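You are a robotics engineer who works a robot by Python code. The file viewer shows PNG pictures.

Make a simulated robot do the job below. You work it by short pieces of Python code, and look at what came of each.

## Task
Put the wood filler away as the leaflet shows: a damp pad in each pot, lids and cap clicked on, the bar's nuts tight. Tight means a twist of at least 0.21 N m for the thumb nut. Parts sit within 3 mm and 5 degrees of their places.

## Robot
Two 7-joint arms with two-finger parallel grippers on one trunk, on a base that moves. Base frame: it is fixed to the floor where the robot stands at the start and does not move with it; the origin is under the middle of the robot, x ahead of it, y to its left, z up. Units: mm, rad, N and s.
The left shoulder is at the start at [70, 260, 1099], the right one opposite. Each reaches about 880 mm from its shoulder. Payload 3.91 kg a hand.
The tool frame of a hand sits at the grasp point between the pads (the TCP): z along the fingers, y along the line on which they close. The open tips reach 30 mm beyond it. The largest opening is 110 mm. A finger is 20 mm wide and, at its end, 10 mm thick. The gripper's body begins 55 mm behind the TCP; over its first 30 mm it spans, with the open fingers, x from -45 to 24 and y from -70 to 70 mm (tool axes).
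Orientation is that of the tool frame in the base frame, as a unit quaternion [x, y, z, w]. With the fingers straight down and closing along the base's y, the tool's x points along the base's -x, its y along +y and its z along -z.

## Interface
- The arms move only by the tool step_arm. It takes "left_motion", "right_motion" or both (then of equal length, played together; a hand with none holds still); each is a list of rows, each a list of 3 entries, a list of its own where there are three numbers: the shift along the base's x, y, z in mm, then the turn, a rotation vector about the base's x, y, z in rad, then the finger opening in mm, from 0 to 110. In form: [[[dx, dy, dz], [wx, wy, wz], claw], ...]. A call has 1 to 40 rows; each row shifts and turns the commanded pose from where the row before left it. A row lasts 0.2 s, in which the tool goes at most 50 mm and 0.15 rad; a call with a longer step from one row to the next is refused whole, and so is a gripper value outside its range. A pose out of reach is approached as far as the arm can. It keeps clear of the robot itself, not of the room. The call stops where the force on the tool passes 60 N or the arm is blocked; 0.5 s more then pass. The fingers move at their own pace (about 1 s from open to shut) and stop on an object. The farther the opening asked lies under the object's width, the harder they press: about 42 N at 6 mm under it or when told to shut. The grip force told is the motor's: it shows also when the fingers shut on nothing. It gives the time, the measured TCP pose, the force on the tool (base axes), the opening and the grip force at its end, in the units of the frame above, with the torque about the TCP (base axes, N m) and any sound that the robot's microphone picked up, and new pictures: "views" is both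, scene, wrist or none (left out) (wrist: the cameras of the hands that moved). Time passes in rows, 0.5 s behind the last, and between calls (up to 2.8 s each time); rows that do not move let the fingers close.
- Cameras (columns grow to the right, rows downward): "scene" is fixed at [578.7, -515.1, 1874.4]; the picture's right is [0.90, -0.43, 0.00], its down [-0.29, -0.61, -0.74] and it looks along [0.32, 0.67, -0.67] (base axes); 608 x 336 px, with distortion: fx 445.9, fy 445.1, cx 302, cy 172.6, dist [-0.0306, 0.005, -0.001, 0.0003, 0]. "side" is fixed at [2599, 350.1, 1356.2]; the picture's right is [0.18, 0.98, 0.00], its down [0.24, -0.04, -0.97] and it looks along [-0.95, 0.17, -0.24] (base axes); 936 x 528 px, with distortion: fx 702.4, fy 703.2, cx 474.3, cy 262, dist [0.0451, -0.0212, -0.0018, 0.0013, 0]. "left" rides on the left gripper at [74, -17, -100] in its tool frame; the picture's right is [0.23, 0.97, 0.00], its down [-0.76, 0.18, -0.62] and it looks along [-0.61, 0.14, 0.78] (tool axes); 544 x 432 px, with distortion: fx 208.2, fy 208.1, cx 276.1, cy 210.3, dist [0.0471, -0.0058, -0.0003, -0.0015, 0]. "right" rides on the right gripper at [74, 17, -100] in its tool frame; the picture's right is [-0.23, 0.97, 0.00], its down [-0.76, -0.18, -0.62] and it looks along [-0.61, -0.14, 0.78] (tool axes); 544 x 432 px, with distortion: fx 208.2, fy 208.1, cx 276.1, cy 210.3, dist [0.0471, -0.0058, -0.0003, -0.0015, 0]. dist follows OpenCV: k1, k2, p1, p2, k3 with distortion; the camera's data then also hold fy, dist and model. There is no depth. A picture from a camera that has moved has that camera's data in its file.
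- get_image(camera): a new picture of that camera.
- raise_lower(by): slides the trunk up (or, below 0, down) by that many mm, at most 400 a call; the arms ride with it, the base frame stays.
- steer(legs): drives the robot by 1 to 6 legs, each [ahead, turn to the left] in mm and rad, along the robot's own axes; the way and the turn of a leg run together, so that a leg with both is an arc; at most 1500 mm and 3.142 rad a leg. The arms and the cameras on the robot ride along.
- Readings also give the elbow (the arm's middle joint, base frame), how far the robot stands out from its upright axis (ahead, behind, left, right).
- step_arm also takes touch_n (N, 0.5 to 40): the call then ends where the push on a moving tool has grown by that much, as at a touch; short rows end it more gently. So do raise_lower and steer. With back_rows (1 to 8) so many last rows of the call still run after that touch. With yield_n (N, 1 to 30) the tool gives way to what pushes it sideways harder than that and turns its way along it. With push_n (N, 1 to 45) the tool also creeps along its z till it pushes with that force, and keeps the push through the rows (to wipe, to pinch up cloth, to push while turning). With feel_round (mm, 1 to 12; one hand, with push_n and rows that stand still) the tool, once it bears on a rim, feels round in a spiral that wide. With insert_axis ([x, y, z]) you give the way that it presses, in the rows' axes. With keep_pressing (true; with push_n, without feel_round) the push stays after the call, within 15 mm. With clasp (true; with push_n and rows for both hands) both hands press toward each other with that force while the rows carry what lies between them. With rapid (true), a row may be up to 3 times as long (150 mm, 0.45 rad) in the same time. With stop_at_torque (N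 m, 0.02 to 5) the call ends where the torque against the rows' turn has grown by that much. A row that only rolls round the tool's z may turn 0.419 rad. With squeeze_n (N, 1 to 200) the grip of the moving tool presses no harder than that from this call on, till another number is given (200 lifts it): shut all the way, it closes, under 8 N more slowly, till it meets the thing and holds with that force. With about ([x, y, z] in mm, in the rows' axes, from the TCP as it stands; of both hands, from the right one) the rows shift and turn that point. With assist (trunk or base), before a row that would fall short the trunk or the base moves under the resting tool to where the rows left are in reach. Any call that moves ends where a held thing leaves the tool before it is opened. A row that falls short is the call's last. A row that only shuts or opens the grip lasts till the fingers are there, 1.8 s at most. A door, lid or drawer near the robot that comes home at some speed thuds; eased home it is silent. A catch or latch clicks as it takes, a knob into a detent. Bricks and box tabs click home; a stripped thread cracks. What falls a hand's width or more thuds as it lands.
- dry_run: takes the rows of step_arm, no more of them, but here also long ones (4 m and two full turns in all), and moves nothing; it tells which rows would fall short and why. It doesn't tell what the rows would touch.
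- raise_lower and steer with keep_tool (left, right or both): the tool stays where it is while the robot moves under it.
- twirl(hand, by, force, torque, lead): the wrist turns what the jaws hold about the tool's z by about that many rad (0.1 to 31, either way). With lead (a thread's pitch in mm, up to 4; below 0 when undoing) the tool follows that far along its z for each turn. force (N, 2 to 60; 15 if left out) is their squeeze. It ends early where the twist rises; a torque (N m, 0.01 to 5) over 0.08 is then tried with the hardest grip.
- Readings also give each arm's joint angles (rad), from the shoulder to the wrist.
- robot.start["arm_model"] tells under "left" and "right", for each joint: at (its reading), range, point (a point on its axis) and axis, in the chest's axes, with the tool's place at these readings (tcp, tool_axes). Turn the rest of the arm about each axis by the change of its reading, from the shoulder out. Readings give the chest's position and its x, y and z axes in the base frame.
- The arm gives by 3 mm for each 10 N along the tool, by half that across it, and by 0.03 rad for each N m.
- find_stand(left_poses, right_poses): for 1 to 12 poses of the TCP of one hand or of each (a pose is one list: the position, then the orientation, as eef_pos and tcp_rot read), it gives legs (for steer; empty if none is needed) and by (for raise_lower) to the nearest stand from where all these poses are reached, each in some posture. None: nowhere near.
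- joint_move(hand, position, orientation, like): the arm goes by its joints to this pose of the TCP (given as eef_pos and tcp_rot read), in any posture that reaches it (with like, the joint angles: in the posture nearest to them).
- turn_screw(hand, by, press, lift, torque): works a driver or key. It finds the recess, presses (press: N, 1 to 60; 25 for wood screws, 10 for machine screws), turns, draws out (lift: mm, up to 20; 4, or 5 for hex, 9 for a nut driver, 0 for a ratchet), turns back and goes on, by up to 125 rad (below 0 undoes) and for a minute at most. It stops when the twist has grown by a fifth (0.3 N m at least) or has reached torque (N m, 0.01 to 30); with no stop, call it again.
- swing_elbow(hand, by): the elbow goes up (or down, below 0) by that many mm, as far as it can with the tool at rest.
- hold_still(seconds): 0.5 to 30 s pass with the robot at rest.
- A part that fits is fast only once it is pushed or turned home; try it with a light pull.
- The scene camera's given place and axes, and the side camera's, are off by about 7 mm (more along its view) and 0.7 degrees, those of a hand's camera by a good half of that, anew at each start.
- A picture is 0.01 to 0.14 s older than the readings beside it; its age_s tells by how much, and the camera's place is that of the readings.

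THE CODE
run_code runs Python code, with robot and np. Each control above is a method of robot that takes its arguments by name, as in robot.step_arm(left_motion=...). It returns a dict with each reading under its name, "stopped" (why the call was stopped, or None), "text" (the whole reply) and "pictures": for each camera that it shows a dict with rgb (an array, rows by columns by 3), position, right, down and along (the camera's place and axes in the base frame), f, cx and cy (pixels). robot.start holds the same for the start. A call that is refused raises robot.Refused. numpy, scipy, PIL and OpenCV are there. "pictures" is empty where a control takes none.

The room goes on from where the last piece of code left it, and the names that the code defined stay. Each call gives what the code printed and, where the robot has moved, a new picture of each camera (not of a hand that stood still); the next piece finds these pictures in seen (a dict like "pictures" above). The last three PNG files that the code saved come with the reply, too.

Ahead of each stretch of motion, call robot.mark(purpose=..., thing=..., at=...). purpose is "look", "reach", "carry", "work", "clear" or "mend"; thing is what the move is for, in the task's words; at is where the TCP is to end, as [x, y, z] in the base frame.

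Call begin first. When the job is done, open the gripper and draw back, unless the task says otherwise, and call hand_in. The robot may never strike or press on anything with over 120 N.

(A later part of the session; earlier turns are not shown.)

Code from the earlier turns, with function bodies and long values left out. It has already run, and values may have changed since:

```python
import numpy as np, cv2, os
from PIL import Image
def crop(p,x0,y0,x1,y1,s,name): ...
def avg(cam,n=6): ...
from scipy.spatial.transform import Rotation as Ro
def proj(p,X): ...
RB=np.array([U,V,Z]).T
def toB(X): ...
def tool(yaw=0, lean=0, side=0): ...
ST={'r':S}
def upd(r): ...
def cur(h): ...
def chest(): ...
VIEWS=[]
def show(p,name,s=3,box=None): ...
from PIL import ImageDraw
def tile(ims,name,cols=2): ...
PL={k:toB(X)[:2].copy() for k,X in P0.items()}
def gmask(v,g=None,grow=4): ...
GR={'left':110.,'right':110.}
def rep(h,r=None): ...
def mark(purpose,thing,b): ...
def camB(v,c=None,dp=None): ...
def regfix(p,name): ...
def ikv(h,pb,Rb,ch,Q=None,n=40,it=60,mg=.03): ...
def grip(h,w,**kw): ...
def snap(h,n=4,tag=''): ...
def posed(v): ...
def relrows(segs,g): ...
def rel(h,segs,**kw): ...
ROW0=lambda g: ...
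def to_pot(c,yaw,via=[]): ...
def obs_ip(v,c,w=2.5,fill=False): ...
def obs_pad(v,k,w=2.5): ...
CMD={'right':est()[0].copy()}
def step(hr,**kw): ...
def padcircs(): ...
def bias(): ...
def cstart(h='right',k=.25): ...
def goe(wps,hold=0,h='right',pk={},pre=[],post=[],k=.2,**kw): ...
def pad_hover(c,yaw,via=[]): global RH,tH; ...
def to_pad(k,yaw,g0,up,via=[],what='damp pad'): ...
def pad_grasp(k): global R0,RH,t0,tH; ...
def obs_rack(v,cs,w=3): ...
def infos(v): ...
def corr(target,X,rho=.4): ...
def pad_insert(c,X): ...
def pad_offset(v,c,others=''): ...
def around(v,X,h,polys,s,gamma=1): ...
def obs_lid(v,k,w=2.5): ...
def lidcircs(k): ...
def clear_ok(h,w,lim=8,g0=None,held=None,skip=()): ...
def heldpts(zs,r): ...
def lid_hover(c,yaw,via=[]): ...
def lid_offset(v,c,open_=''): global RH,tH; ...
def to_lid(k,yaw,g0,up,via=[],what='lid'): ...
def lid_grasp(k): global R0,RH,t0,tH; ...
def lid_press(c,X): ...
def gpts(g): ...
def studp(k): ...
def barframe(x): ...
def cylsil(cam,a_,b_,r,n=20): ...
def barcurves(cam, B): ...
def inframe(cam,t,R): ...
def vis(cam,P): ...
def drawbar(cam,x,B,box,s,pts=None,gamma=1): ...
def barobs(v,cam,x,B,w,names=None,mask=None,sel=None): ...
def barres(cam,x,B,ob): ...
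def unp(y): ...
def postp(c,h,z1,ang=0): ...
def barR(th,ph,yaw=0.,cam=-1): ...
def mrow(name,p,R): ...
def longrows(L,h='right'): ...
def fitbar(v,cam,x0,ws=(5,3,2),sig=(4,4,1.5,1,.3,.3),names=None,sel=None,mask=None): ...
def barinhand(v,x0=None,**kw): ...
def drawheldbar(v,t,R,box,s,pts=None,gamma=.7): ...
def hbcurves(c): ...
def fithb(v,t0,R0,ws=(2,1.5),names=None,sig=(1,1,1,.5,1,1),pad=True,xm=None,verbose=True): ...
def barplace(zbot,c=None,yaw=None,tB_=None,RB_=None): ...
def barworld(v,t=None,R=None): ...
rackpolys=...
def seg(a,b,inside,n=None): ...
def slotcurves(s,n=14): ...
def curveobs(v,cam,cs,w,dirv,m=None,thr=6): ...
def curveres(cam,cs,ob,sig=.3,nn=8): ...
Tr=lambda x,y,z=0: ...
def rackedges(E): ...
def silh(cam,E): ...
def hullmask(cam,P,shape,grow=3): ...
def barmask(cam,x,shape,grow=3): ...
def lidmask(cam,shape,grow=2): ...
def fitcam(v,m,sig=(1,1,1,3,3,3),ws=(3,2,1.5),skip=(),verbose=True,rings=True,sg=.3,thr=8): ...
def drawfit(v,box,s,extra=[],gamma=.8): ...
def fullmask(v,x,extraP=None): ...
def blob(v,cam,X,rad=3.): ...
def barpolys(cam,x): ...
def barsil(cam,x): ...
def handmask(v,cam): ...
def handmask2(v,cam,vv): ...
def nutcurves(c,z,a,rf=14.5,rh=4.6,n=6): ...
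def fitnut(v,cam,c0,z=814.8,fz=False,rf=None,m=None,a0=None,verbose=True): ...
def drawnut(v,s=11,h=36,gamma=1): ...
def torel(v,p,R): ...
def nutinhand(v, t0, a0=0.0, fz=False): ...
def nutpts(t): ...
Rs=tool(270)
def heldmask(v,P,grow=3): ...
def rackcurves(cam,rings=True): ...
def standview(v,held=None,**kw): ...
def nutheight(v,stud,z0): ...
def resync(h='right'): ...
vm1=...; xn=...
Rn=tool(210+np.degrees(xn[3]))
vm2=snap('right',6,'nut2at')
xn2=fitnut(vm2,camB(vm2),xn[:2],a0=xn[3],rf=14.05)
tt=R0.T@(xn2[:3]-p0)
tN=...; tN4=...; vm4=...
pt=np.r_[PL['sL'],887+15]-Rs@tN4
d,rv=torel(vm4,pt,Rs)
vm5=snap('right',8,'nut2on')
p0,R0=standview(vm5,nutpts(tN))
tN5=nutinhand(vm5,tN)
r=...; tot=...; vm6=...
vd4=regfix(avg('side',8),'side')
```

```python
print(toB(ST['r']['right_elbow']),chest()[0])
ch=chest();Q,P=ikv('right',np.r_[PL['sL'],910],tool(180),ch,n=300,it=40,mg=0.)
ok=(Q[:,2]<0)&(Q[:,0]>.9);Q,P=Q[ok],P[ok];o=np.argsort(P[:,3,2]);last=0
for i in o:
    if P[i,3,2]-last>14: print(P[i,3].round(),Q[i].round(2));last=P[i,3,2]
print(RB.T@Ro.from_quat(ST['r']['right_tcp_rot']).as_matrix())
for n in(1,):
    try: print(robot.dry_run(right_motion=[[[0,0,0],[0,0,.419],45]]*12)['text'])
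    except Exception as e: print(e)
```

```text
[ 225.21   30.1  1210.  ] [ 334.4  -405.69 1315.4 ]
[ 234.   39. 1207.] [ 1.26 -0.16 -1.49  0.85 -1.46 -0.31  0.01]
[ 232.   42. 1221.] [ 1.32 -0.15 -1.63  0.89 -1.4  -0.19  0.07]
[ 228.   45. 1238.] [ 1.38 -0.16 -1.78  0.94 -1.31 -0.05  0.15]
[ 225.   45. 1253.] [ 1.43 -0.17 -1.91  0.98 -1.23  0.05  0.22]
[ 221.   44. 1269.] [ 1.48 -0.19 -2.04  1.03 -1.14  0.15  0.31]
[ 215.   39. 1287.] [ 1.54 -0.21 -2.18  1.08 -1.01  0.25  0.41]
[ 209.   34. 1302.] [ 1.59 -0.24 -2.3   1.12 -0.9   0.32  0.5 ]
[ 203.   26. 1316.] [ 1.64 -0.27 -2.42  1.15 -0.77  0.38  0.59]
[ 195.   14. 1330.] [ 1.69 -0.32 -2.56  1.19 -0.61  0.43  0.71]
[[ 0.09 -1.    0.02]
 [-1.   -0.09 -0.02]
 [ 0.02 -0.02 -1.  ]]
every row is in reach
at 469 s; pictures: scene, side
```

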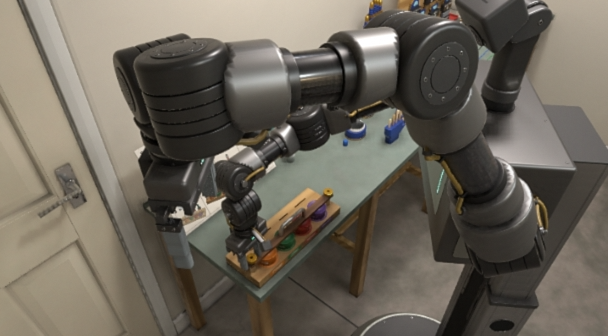

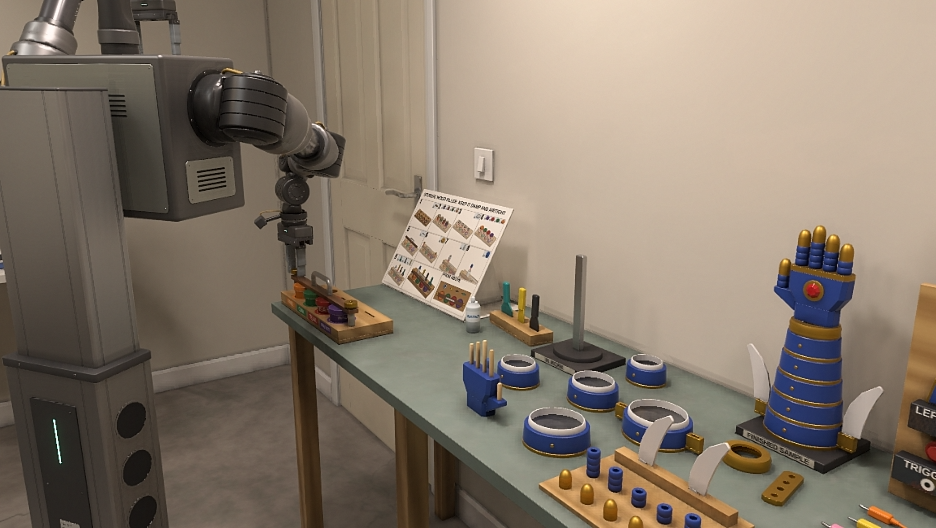

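```python
GR['right']=44;resync()
p0,R0=posed(vm6);yaw0=np.degrees(np.arctan2(-R0[1,1],-R0[0,1]))
d,rv=torel(vm6,np.r_[PL['sL'],910.5],tool(yaw0+16));print(d,np.degrees(rv),yaw0)
mark('mend','second thumb nut',np.r_[PL['sL'],910.5])
try:
    r=rel('right',[(d,2,44,rv),([0,0,0],12,44,[0,0,12*.405]),([0,0,0],1,44)]);print(r['stopped']);rep('right');print(r['right_joint angles'],toB(r['right_elbow']))
    vm7=snap('right',8,'nut2back');z,a=nutheight(vm7,'sL',891.5);show(vm7,'a.png',2)
except robot.Refused as e: print('refused',e)
```

```text
[ 2.7  -1.34  3.82] [ 0.68  1.44 16.01] 5.131516401595894
right t 472.0 p [  5.24  32.91 911.5 ] yaw -60.36 z [-0.14  0.45] F [-0.01 -0.76  0.2 ] M [ 0.01 -0.04 -0.03] w 44.3 gf 0.0
   meas-cmd [ 2.43 -1.37  1.  ]
None
right t 472.0 p [  5.24  32.91 911.5 ] yaw -60.36 z [-0.14  0.45] F [-0.01 -0.76  0.2 ] M [ 0.01 -0.04 -0.03] w 44.3 gf 0.0
[1.545, -0.206, -2.173, 1.1, -1.018, 0.227, -1.67] [ 217.62   39.61 1287.6 ]
dp [-0.81 -0.29  0.28 -0.14  0.4   1.09] +- [0.51 0.28 0.3  2.82 2.93 2.76] [('eb', 16), ('ef', 17), ('wB', 12)] rms 0.22
free [  3.07  34.54 890.15] on axis z 890.33 a 4.5 TCP [  4.2   33.84 911.73] tilt [-0.16  0.45] axis at nut [ 4.13 34.02]
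at 472 s; pictures: scene, right, side, a.png
```

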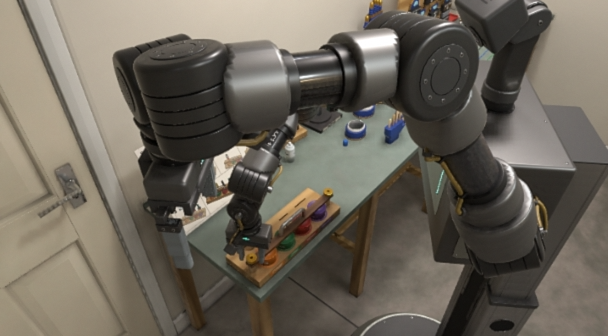

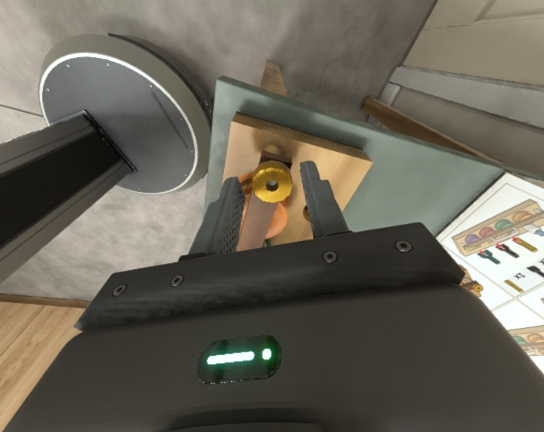

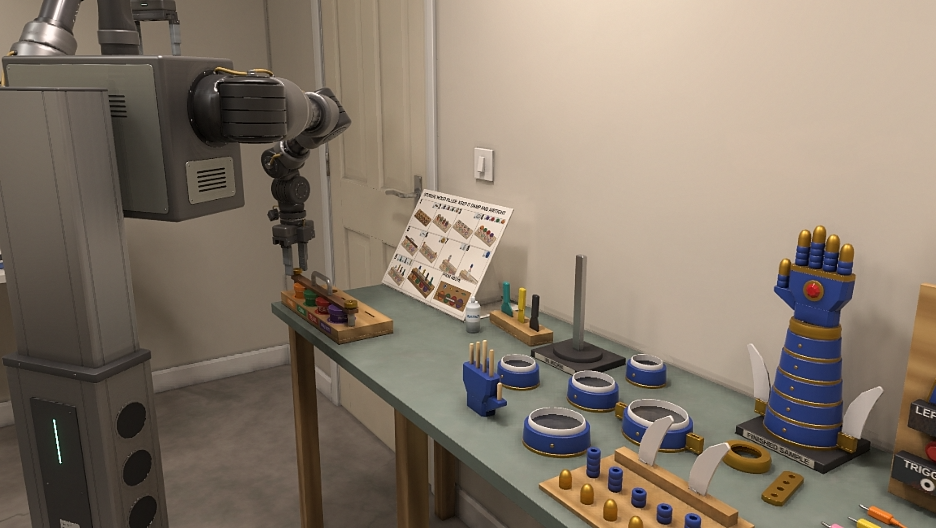

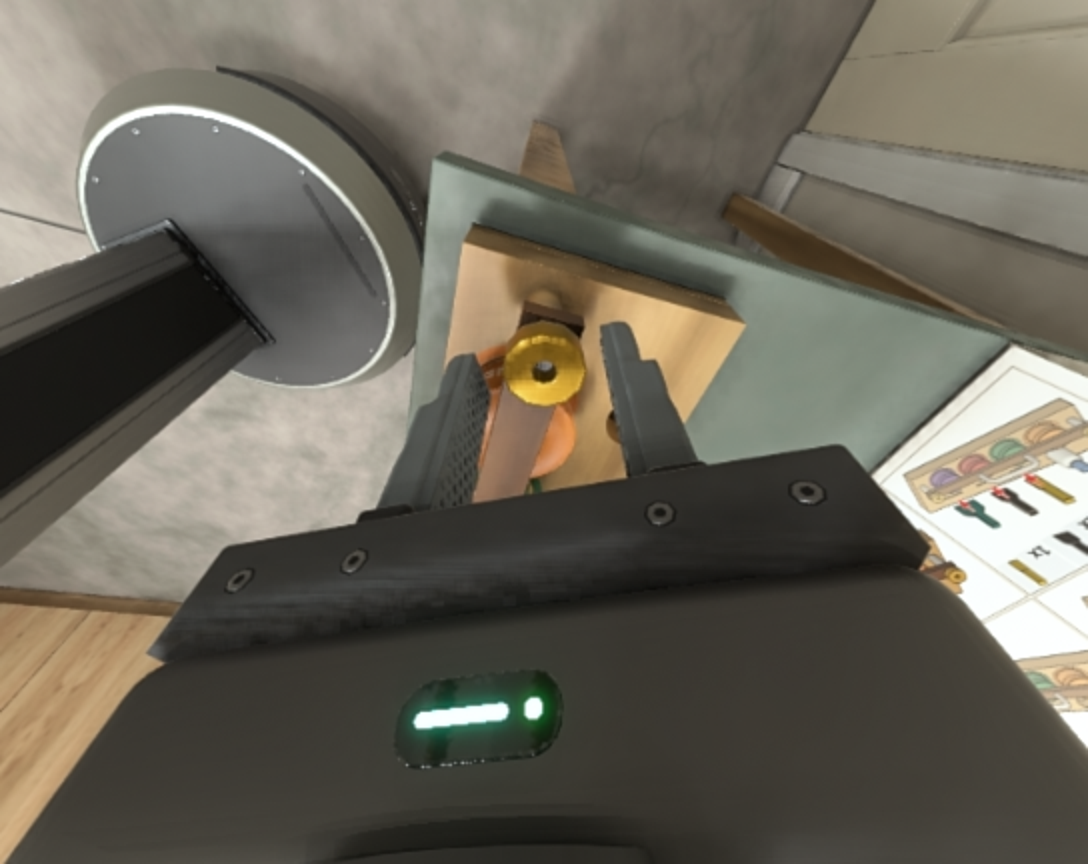

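```python
def stroke(ang,rate=.26,sq=12,tq=.12):
    r=grip('right',0,squeeze_n=sq);rep('right');y0=cur('right')[1];n=int(np.ceil(ang/rate))
    try: r=rel('right',[([0,0,-ang/6.283*1.25],n,0,[0,0,-ang])],stop_at_torque=tq)
    except robot.Refused as e:
        print('refused',e);r=rel('right',[([0,0,0],n,0,[0,0,-ang])],stop_at_torque=tq)
    print(r['stopped']);rep('right');print(r['right_joint angles'],toB(r['right_elbow']));return r
p0,R0=posed(vm7)
mark('work','second thumb nut',np.r_[PL['sL'],908.6])
r=rel('right',[([-1.2,.3,-2.2],1,36,[-np.radians(.3),0,np.radians(4.5)])])
r=stroke(4.0)
vm8=snap('right',8,'nut2s1');z,a=nutheight(vm8,'sL',889.6);show(vm8,'a.png',2)
```

```text
right t 473.0 p [  2.26  33.59 909.1 ] yaw -56.10 z [0.1  0.12] F [-0.58 -0.07 -0.4 ] M [-0.02  0.02  0.04] w 36.1 gf 0.0
   meas-cmd [ 0.64 -1.    0.8 ]
right t 473.9 p [  2.07  33.67 909.  ] yaw -56.10 z [-0.02  0.23] F [-1.9  -1.56  0.2 ] M [-0.02  0.02 -0.01] w 29.7 gf 9.3
   meas-cmd [ 0.46 -0.92  0.7 ]
right t 473.9 p [  2.07  33.67 909.  ] yaw -56.10 z [-0.02  0.23] F [-1.9  -1.56  0.2 ] M [-0.02  0.02 -0.01] w 29.7 gf 9.3
right t 477.5 p [  2.55  34.   909.6 ] yaw 74.95 z [0.04 0.11] F [-1.91  2.6  -0.8 ] M [0.01 0.06 0.  ] w 29.5 gf 9.4
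   meas-cmd [ 0.94 -0.59  2.1 ]
None
right t 477.5 p [  2.55  34.   909.6 ] yaw 74.95 z [0.04 0.11] F [-1.91  2.6  -0.8 ] M [0.01 0.06 0.  ] w 29.5 gf 9.4
[1.367, -0.159, -1.777, 0.944, -1.314, -0.066, 1.986] [ 228.37   45.55 1240.2 ]
dp [ 0.64 -0.2  -0.55 -0.95 -0.72  0.03] +- [0.29 0.27 0.29 2.43 2.26 1.46] [('eb', 56), ('s1f', 13), ('s1b', 14), ('s1l', 3), ('wB', 72), ('el', 7)] rms 0.15
free [  4.82  33.27 893.83] on axis z 891.16 a -13.8 TCP [  3.18  34.3  908.91] tilt [0.05 0.07] axis at nut [ 3.2  34.33]
at 478 s; pictures: scene, right, side, a.png
```

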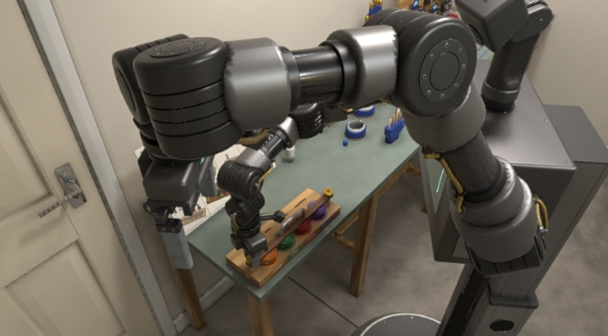

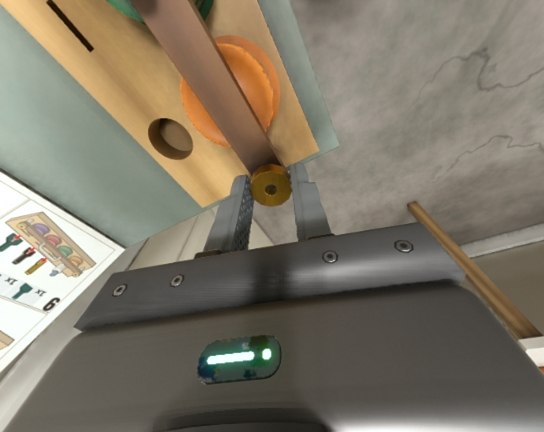

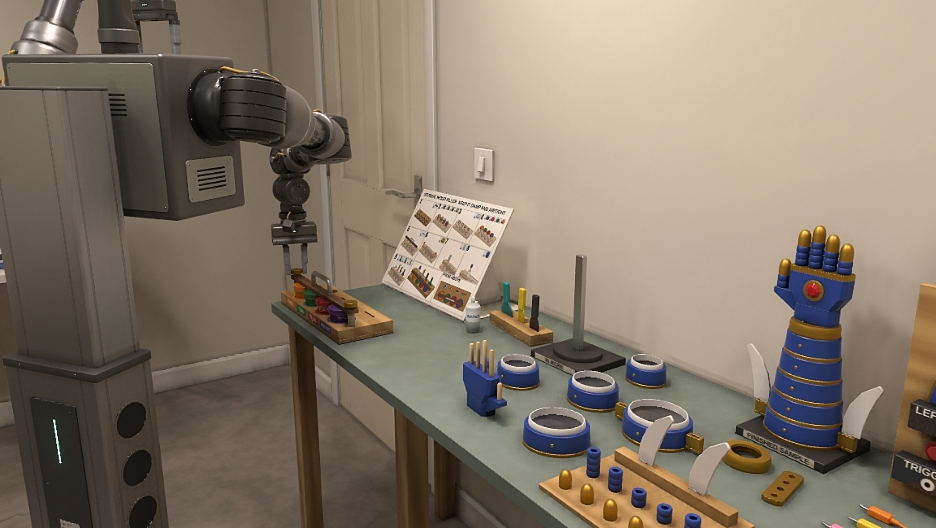

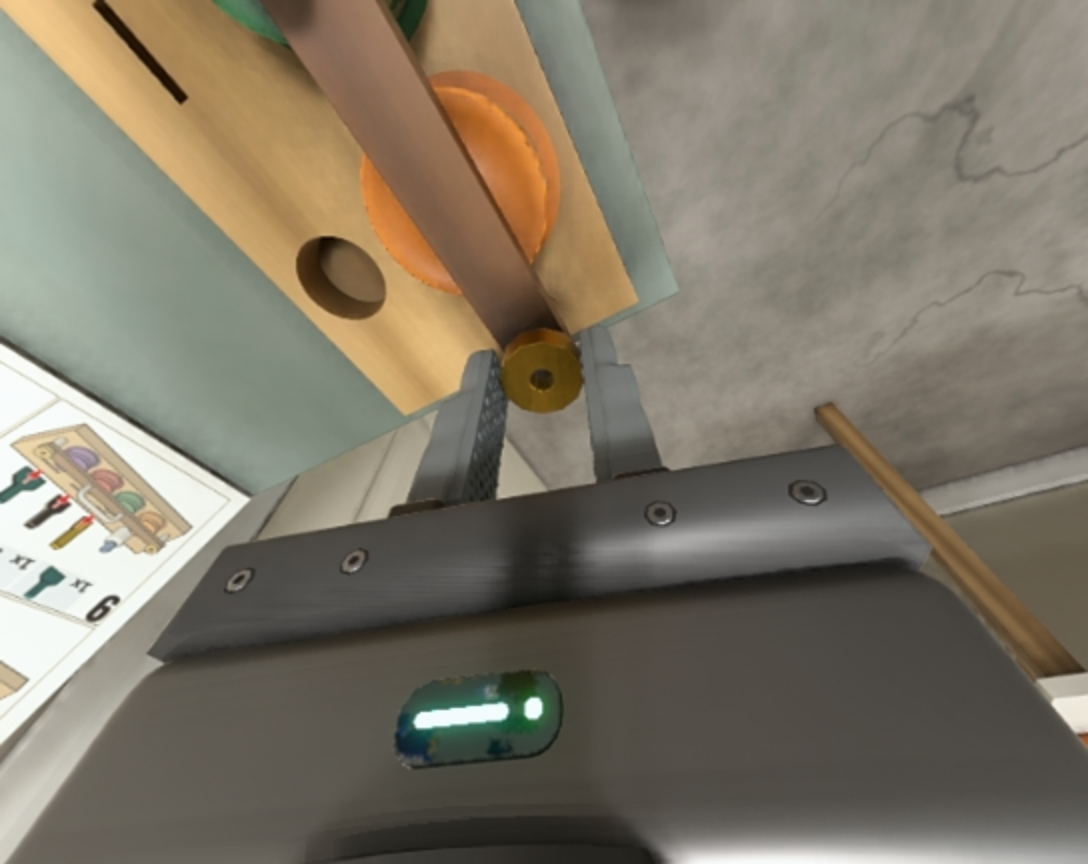

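```python
def backroll(ang):
    n=int(np.ceil(ang/.41));r=step({'right':[[[0,0,0],[0,0,0],38.]]+relrows([([0,0,0],n,38,[0,0,ang])],38)});return r
mark('work','second thumb nut',np.r_[PL['sL'],908])
backroll(4*np.pi/3)
r=stroke(4*np.pi/3,rate=.22)
vm9=snap('right',8,'nut2s2');z,a=nutheight(vm9,'sL',889.);show(vm9,'a.png',2)
vd4=regfix(avg('side',8),'side');crop(vd4,275,250,375,335,10,'b.png')
```

```text
right t 480.9 p [  3.31  33.99 909.4 ] yaw -44.78 z [-0.06  0.34] F [0.08 0.18 0.4 ] M [-0.01  0.02  0.02] w 37.5 gf 0.0
   meas-cmd [ 1.7 -0.6  1.9]
right t 481.8 p [  2.61  33.65 908.8 ] yaw -45.03 z [-0.04  0.23] F [-1.88  1.93  1.2 ] M [-0.02  0.03 -0.04] w 28.7 gf 10.2
   meas-cmd [ 1.   -0.94  1.3 ]
right t 481.8 p [  2.61  33.65 908.8 ] yaw -45.03 z [-0.04  0.23] F [-1.88  1.93  1.2 ] M [-0.02  0.03 -0.04] w 28.7 gf 10.2
right t 486.3 p [  2.88  34.73 908.9 ] yaw 74.95 z [0. 0.] F [-1.58  2.35  1.4 ] M [-0.03  0.11  0.02] w 28.4 gf 9.1
   meas-cmd [1.26 0.15 2.23]
None
right t 486.3 p [  2.88  34.73 908.9 ] yaw 74.95 z [0. 0.] F [-1.58  2.35  1.4 ] M [-0.03  0.11  0.02] w 28.4 gf 9.1
[1.37, -0.161, -1.782, 0.942, -1.311, -0.059, 1.988] [ 230.39   43.45 1238.2 ]
dp [ 0.27 -0.4  -0.3   0.13 -0.19  0.78] +- [0.28 0.27 0.29 2.24 2.18 1.47] [('eb', 56), ('s1f', 13), ('s1b', 14), ('s1l', 3), ('wB', 72), ('el', 7)] rms 0.16
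free [  5.    33.21 893.36] on axis z 889.33 a -14.8 TCP [  2.72  34.49 908.79] tilt [-0.03  0.07] axis at nut [ 2.71 34.52]
at 486 s; pictures: scene, side, a.png, b.png
```

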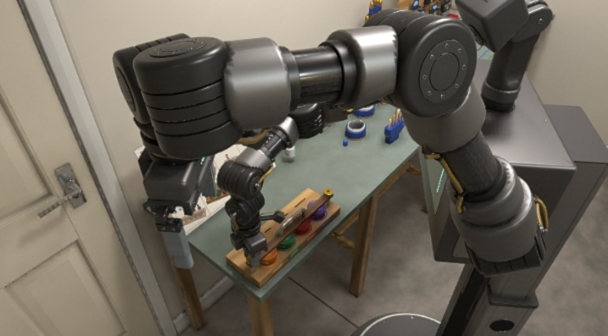

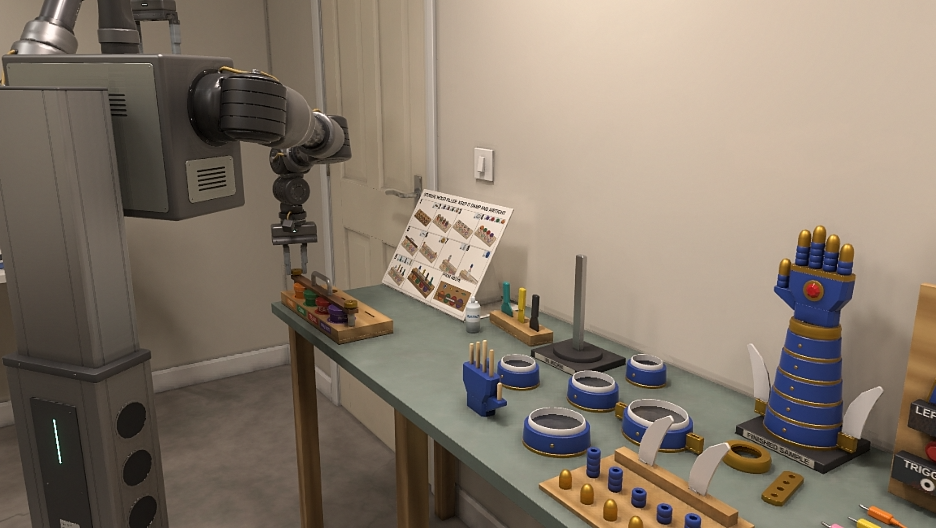

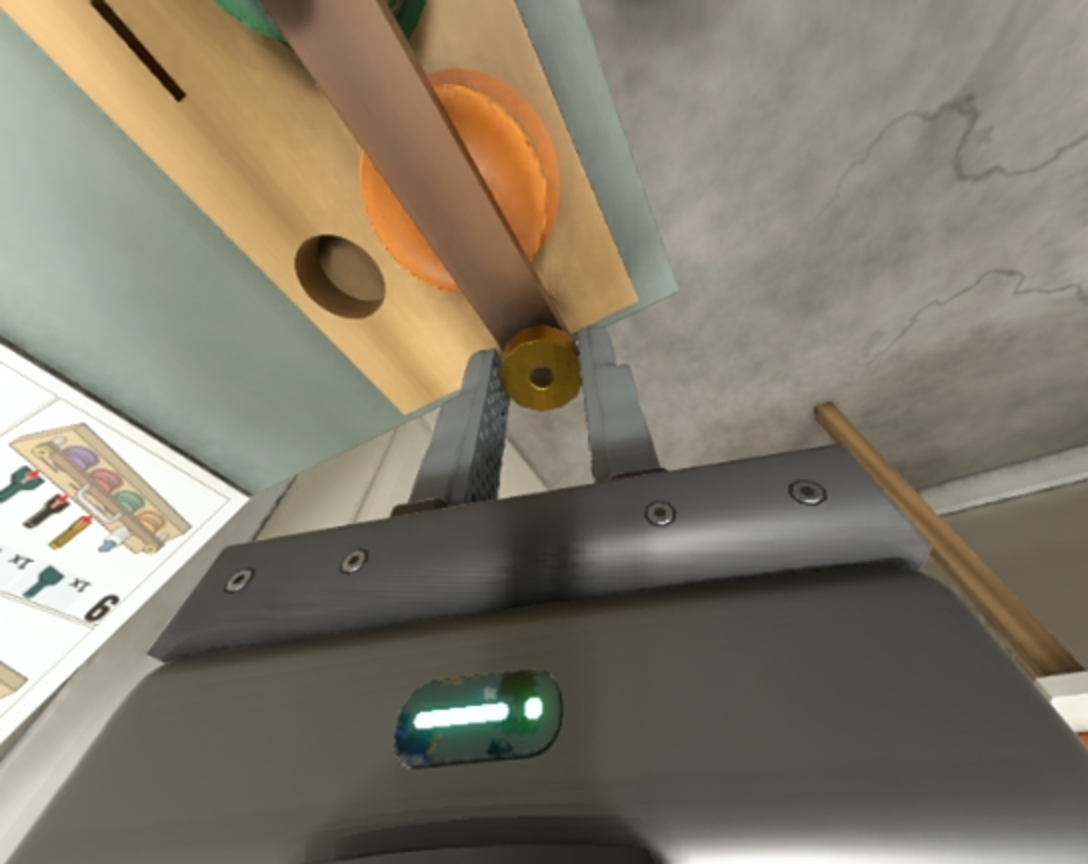

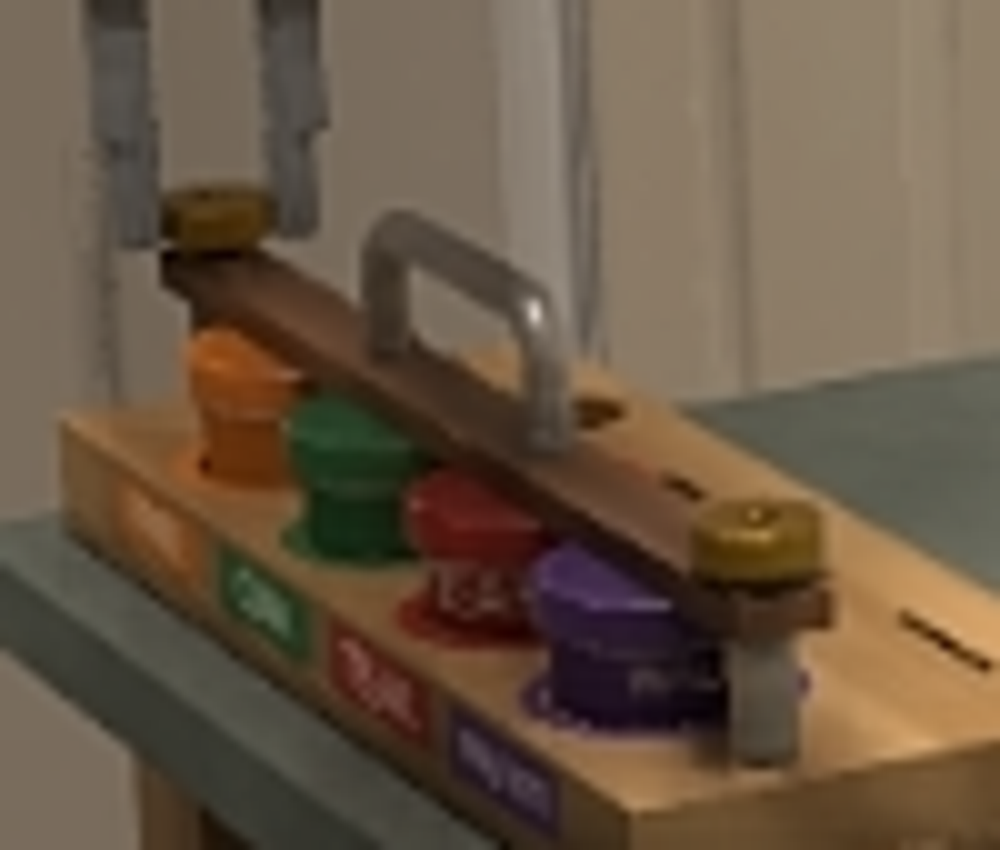

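```python
mark('work','second thumb nut',np.r_[PL['sL'],907.5])
r=step({'right':[[[0,0,0],[0,0,0],38.]]+relrows([([0,0,-.8],11,38,[0,0,4*np.pi/3])],38)})
r=stroke(4*np.pi/3,rate=.14,tq=.1)
print(r['text'][r['text'].find('right_wrist_force'):r['text'].find('right_grip')], r['text'][r['text'].find('chest axes'):])
vm10=snap('right',8,'nut2s3');z,a=nutheight(vm10,'sL',888.5);show(vm10,'a.png',2)
```

```text
right t 489.4 p [  4.02  33.13 909.1 ] yaw -44.78 z [-0.02  0.11] F [-0.87 -0.49  0.1 ] M [ 0.03 -0.   -0.02] w 37.3 gf 0.1
   meas-cmd [ 2.41 -1.46  3.23]
right t 490.6 p [  2.48  33.6  907.4 ] yaw -44.94 z [0.09 0.13] F [-0.9   1.17 -1.  ] M [ 0.04  0.01 -0.02] w 28.6 gf 11.1
   meas-cmd [ 0.87 -0.99  1.53]
right t 490.6 p [  2.48  33.6  907.4 ] yaw -44.94 z [0.09 0.13] F [-0.9   1.17 -1.  ] M [ 0.04  0.01 -0.02] w 28.6 gf 11.1
right t 495.8 p [  1.91  33.3  907.2 ] yaw 135.48 z [-0.2  -0.16] F [-0.23 -2.96  0.  ] M [-0.06  0.1  -0.09] w 27.2 gf 11.4
  >> stopped in row 24 (right hand): the torque grew by the amount asked; the commanded pose is now the measured one ['stopped in row 24 (right hand): the torque grew by the amount asked; the commanded pose is now the measured one']
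   meas-cmd [ 0.3  -1.29  1.72]
stopped in row 24 (right hand): the torque grew by the amount asked; the commanded pose is now the measured one
right t 495.8 p [  1.91  33.3  907.2 ] yaw 135.48 z [-0.2  -0.16] F [-0.23 -2.96  0.  ] M [-0.06  0.1  -0.09] w 27.2 gf 11.4
[1.379, -0.162, -1.806, 0.946, -1.293, -0.033, 0.939] [ 226.47   43.   1237.  ]
right_wrist_force: [1.0, -2.8, 0.0]
right_moment: [-0.1, 0.07, -0.09]
 chest axes: [[-0.8555, 0.5177, 0.0003], [-0.5177, -0.8555, -0.0006], [-0.0001, -0.0006, 1.0]]
stopped in row 24 (right hand): the torque grew by the amount asked; the commanded pose is now the measured one
dp [ 0.24  0.24  0.07 -3.69 -0.93 -0.69] +- [0.23 0.35 0.23 3.79 2.43 1.41] [('eb', 21), ('ef', 27), ('wB', 54), ('wG', 4), ('el', 26)] rms 0.28
free [  3.05  34.7  888.11] on axis z 888.08 a -7.8 TCP [  2.16  34.48 907.79] tilt [-0.09 -0.32] axis at nut [ 2.12 34.34]
at 496 s; pictures: scene, right, side, a.png
```

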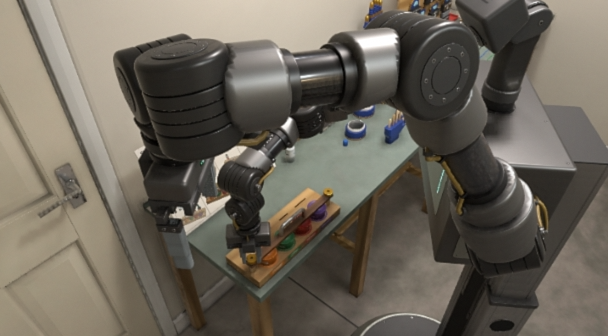

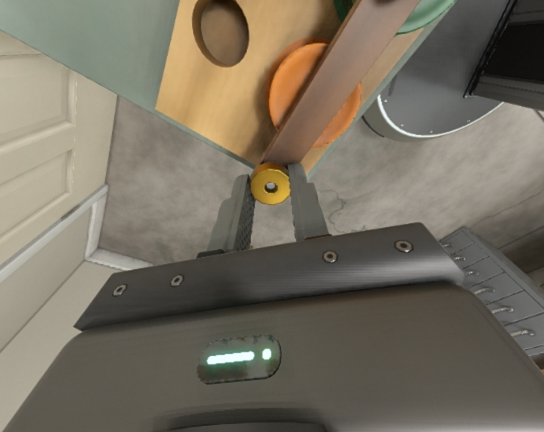

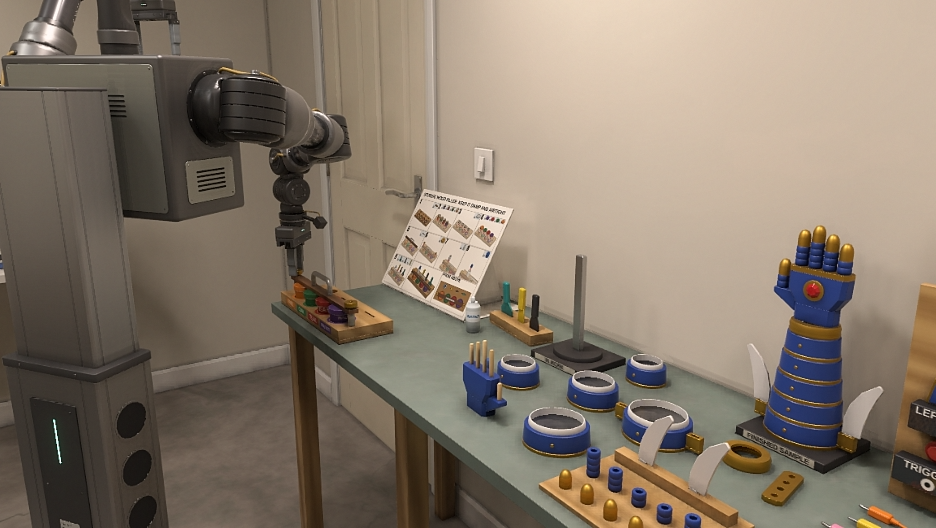

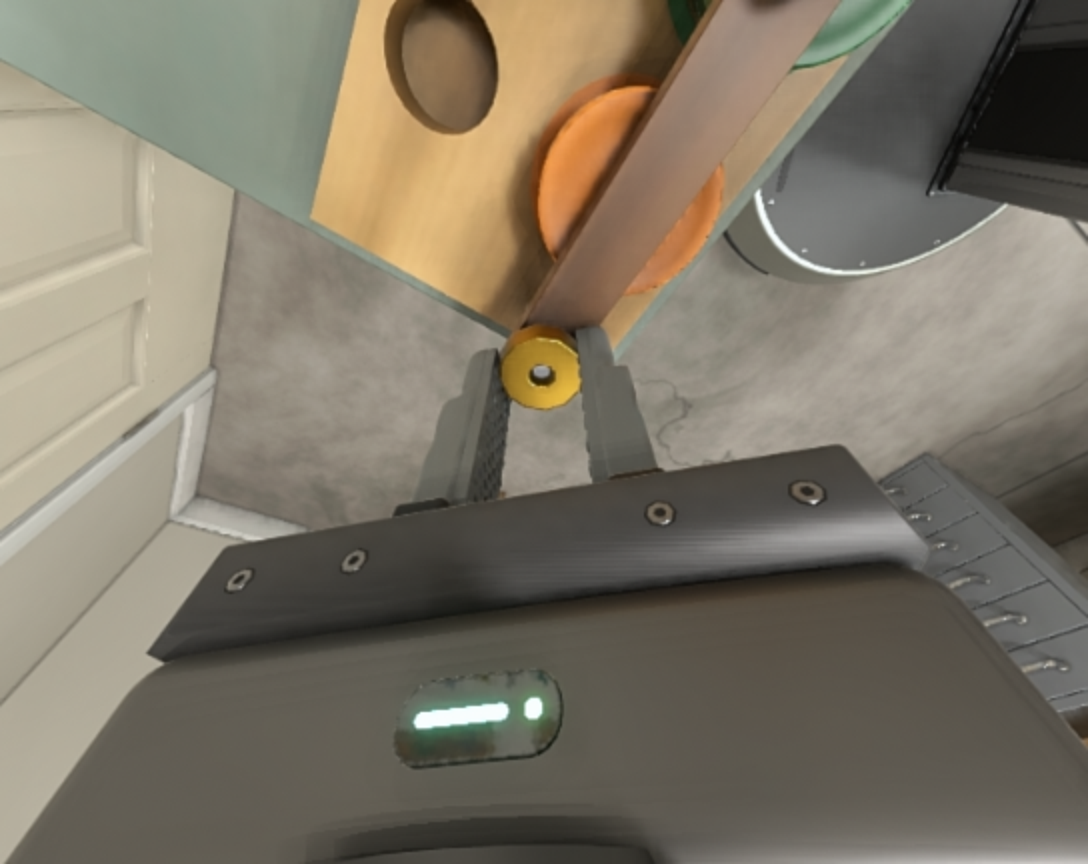

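```python
mark('work','second thumb nut',cur('right')[0])
r=grip('right',0,squeeze_n=42);rep('right');m0=r['right_moment'][2]
need=float(np.clip(.31-m0,.05,.42));print('baseline',m0,'need',need)
if m0<.28:
    r=rel('right',[([0,0,0],30,0,[0,0,-.6])],stop_at_torque=need);print(r['stopped']);rep('right');print(r['text'][r['text'].find('chest axes'):])
vm11=snap('right',8,'nut2s4');z,a=nutheight(vm11,'sL',888.)
```

```text
right t 496.5 p [  1.91  33.3  907.2 ] yaw 135.64 z [-0.2  -0.16] F [-1.39 -1.9   0.2 ] M [-0.06  0.05  0.02] w 26.9 gf 40.4
   meas-cmd [ 0.3  -1.29  1.72]
right t 496.5 p [  1.91  33.3  907.2 ] yaw 135.64 z [-0.2  -0.16] F [-1.39 -1.9   0.2 ] M [-0.06  0.05  0.02] w 26.9 gf 40.4
baseline 0.02 need 0.29
right t 501.4 p [  1.9   33.53 907.2 ] yaw 123.90 z [-0.2  -0.36] F [-0.65 -0.48  0.  ] M [-0.06 -0.12 -0.23] w 26.9 gf 40.3
  >> stopped in row 12 (right hand): the torque grew by the amount asked; the commanded pose is now the measured one ['stopped in row 12 (right hand): the torque grew by the amount asked; the commanded pose is now the measured one']
   meas-cmd [ 0.29 -1.06  1.96]
stopped in row 12 (right hand): the torque grew by the amount asked; the commanded pose is now the measured one
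right t 501.4 p [  1.9   33.53 907.2 ] yaw 123.90 z [-0.2  -0.36] F [-0.65 -0.48  0.  ] M [-0.06 -0.12 -0.23] w 26.9 gf 40.3
chest axes: [[-0.8555, 0.5178, 0.0], [-0.5178, -0.8555, -0.0002], [-0.0001, -0.0002, 1.0]]
stopped in row 12 (right hand): the torque grew by the amount asked; the commanded pose is now the measured one
dp [ 0.33  0.3   0.43 -0.9  -1.    0.03] +- [0.24 0.29 0.2  2.8  2.42 1.51] [('eb', 25), ('ef', 29), ('wB', 72), ('el', 24)] rms 0.19
free [  3.02  34.39 887.79] on axis z 891.41 a 6.7 TCP [  2.25  34.3  907.92] tilt [-0.13 -0.3 ] axis at nut [ 2.2  34.17]
at 501 s; pictures: scene, right, side
```

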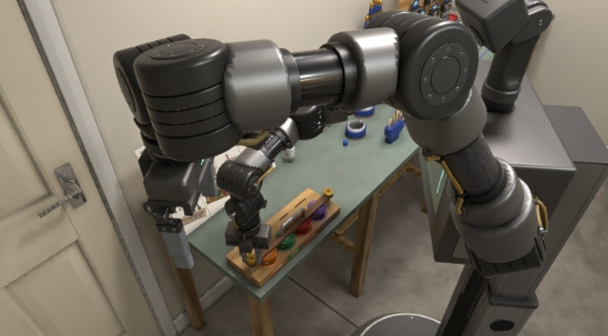

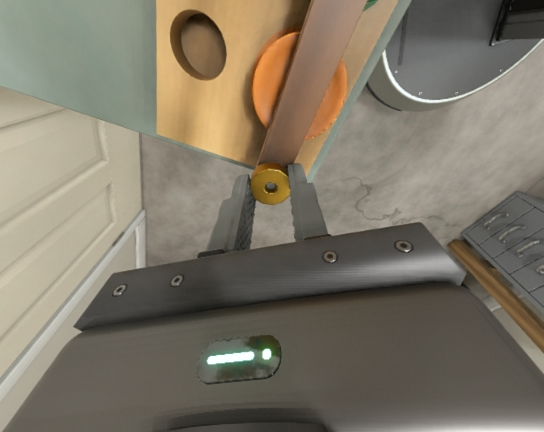

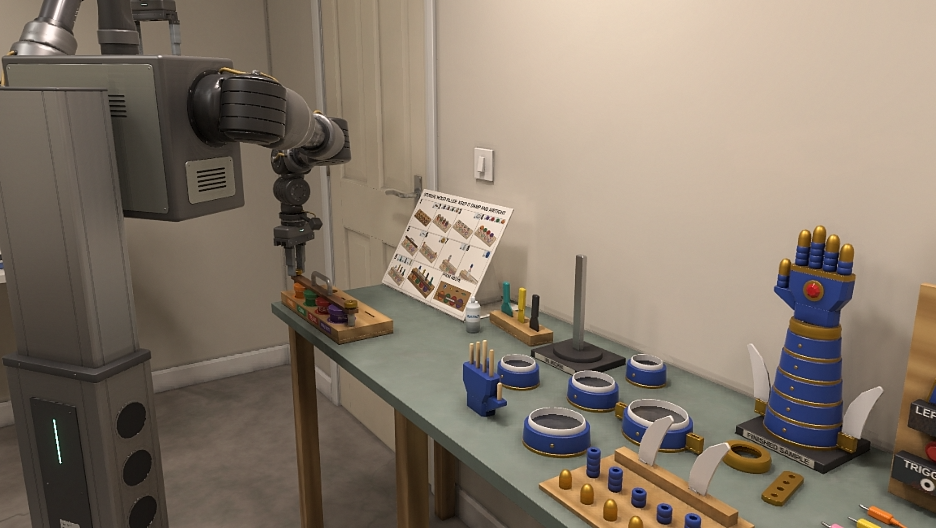

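```python
mark('work','second thumb nut',cur('right')[0])
r=rel('right',[([0,0,0],3,0,[0,0,-.045]),([0,0,0],2,0)]);print(r['stopped']);rep('right');print(r['text'][r['text'].find('chest axes'):])
```

```text
right t 502.5 p [  1.9   33.53 907.2 ] yaw 121.95 z [-0.21 -0.24] F [0.36 0.06 1.3 ] M [-0.24  0.04  0.39] w 26.9 gf 40.3
   meas-cmd [ 0.29 -1.06  1.96]
None
right t 502.5 p [  1.9   33.53 907.2 ] yaw 121.95 z [-0.21 -0.24] F [0.36 0.06 1.3 ] M [-0.24  0.04  0.39] w 26.9 gf 40.3
chest axes: [[-0.8557, 0.5174, 0.0], [-0.5174, -0.8557, -0.0001], [0.0, 0.0, 1.0]]
at 503 s; pictures: scene, side
```

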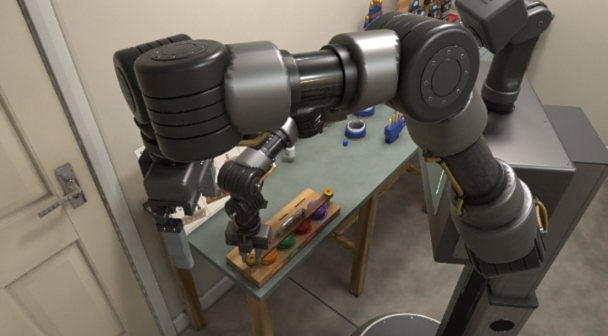

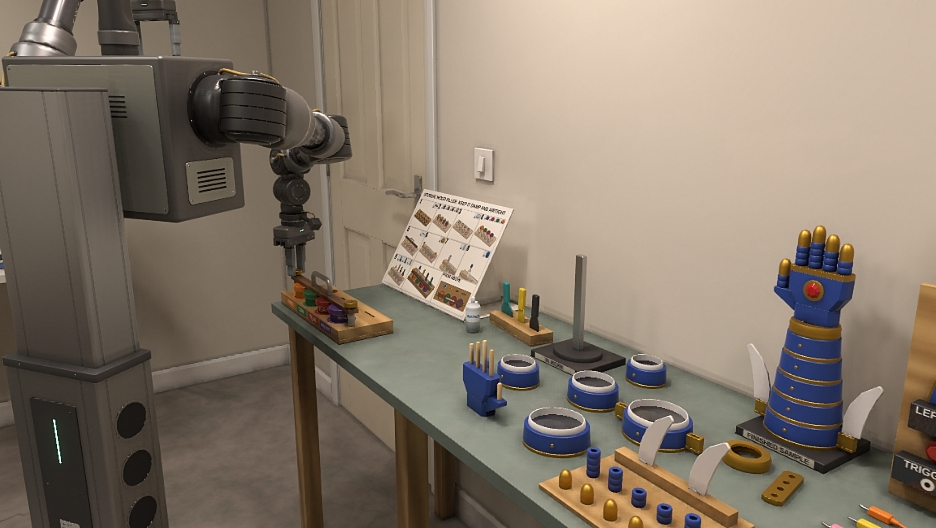

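```python
def viewsof(X,maxd=400,pad=25):
    L=[]
    for v in VIEWS:
        if v.get('hand')!='right': continue
        cam=camB(v);d=np.array(X,float)-cam['position']
        if vis(cam,np.array([X],float))[0] and np.linalg.norm(d)<maxd:
            uv=proj(cam,X)[0]
            if pad<uv[0]<544-pad and pad<uv[1]<400 and not gmask(v)[int(uv[1]),int(uv[0])]: L.append((round(np.linalg.norm(d)),v['id'],round(np.degrees(np.arcsin(-d[2]/np.linalg.norm(d))))))
    return sorted(L)
def upright(v,X,half=55,s=5,polys=[],gamma=1,cam=None):
    # virtual pinhole view looking at X with the world's z up; scale s px per mm at X
    cam=camB(v) if cam is None else cam;X=np.array(X,float);a=X-cam['position'];D=np.linalg.norm(a);a/=D;r_=np.cross(a,[0,0,1.]);r_/=np.linalg.norm(r_);dn=np.cross(a,r_)
    n=int(2*half*s);g=(np.arange(n)+.5)/s-half;P=X+g[None,:,None]*r_+g[:,None,None]*dn
    uv=proj(cam,P.reshape(-1,3)).reshape(n,n,2).astype(np.float32);rgb=v['rgb'] if gamma==1 else (255*(v['rgb']/255.)**gamma).astype(np.uint8)
    im=Image.fromarray(cv2.remap(rgb,uv[...,0],uv[...,1],cv2.INTER_CUBIC));d=ImageDraw.Draw(im)
    for Pp in polys:
        w=np.array(Pp,float)-cam['position'];k=D/(w@a);q=np.stack([(w@r_)*k+half,(w@dn)*k+half],1)*s
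        d.line([tuple(x) for x in q],fill=(255,0,255),width=1)
    d.text((4,4),str(v.get('id')),fill=(255,255,0));return im
Lb=viewsof([446,293,842]);print(Lb);Lc=viewsof([650,192,811]);print(Lc)
tile([upright(VIEWS[i],[446,293,842],55,4.4) for _,i,_ in Lb[:8]],'a.png',4)
tile([upright(VIEWS[i],[650,191,811],22,9) for _,i,_ in Lc[:8]],'b.png',4)
```

```text
[(128, 27, 53), (150, 26, 61), (167, 31, 38), (185, 30, 44), (219, 43, 26), (236, 42, 32), (272, 12, 48), (361, 88, 28)]
[(130, 94, 81), (131, 93, 81), (155, 92, 83), (215, 39, 38), (234, 38, 43)]
at 503 s; pictures: a.png, b.png
```

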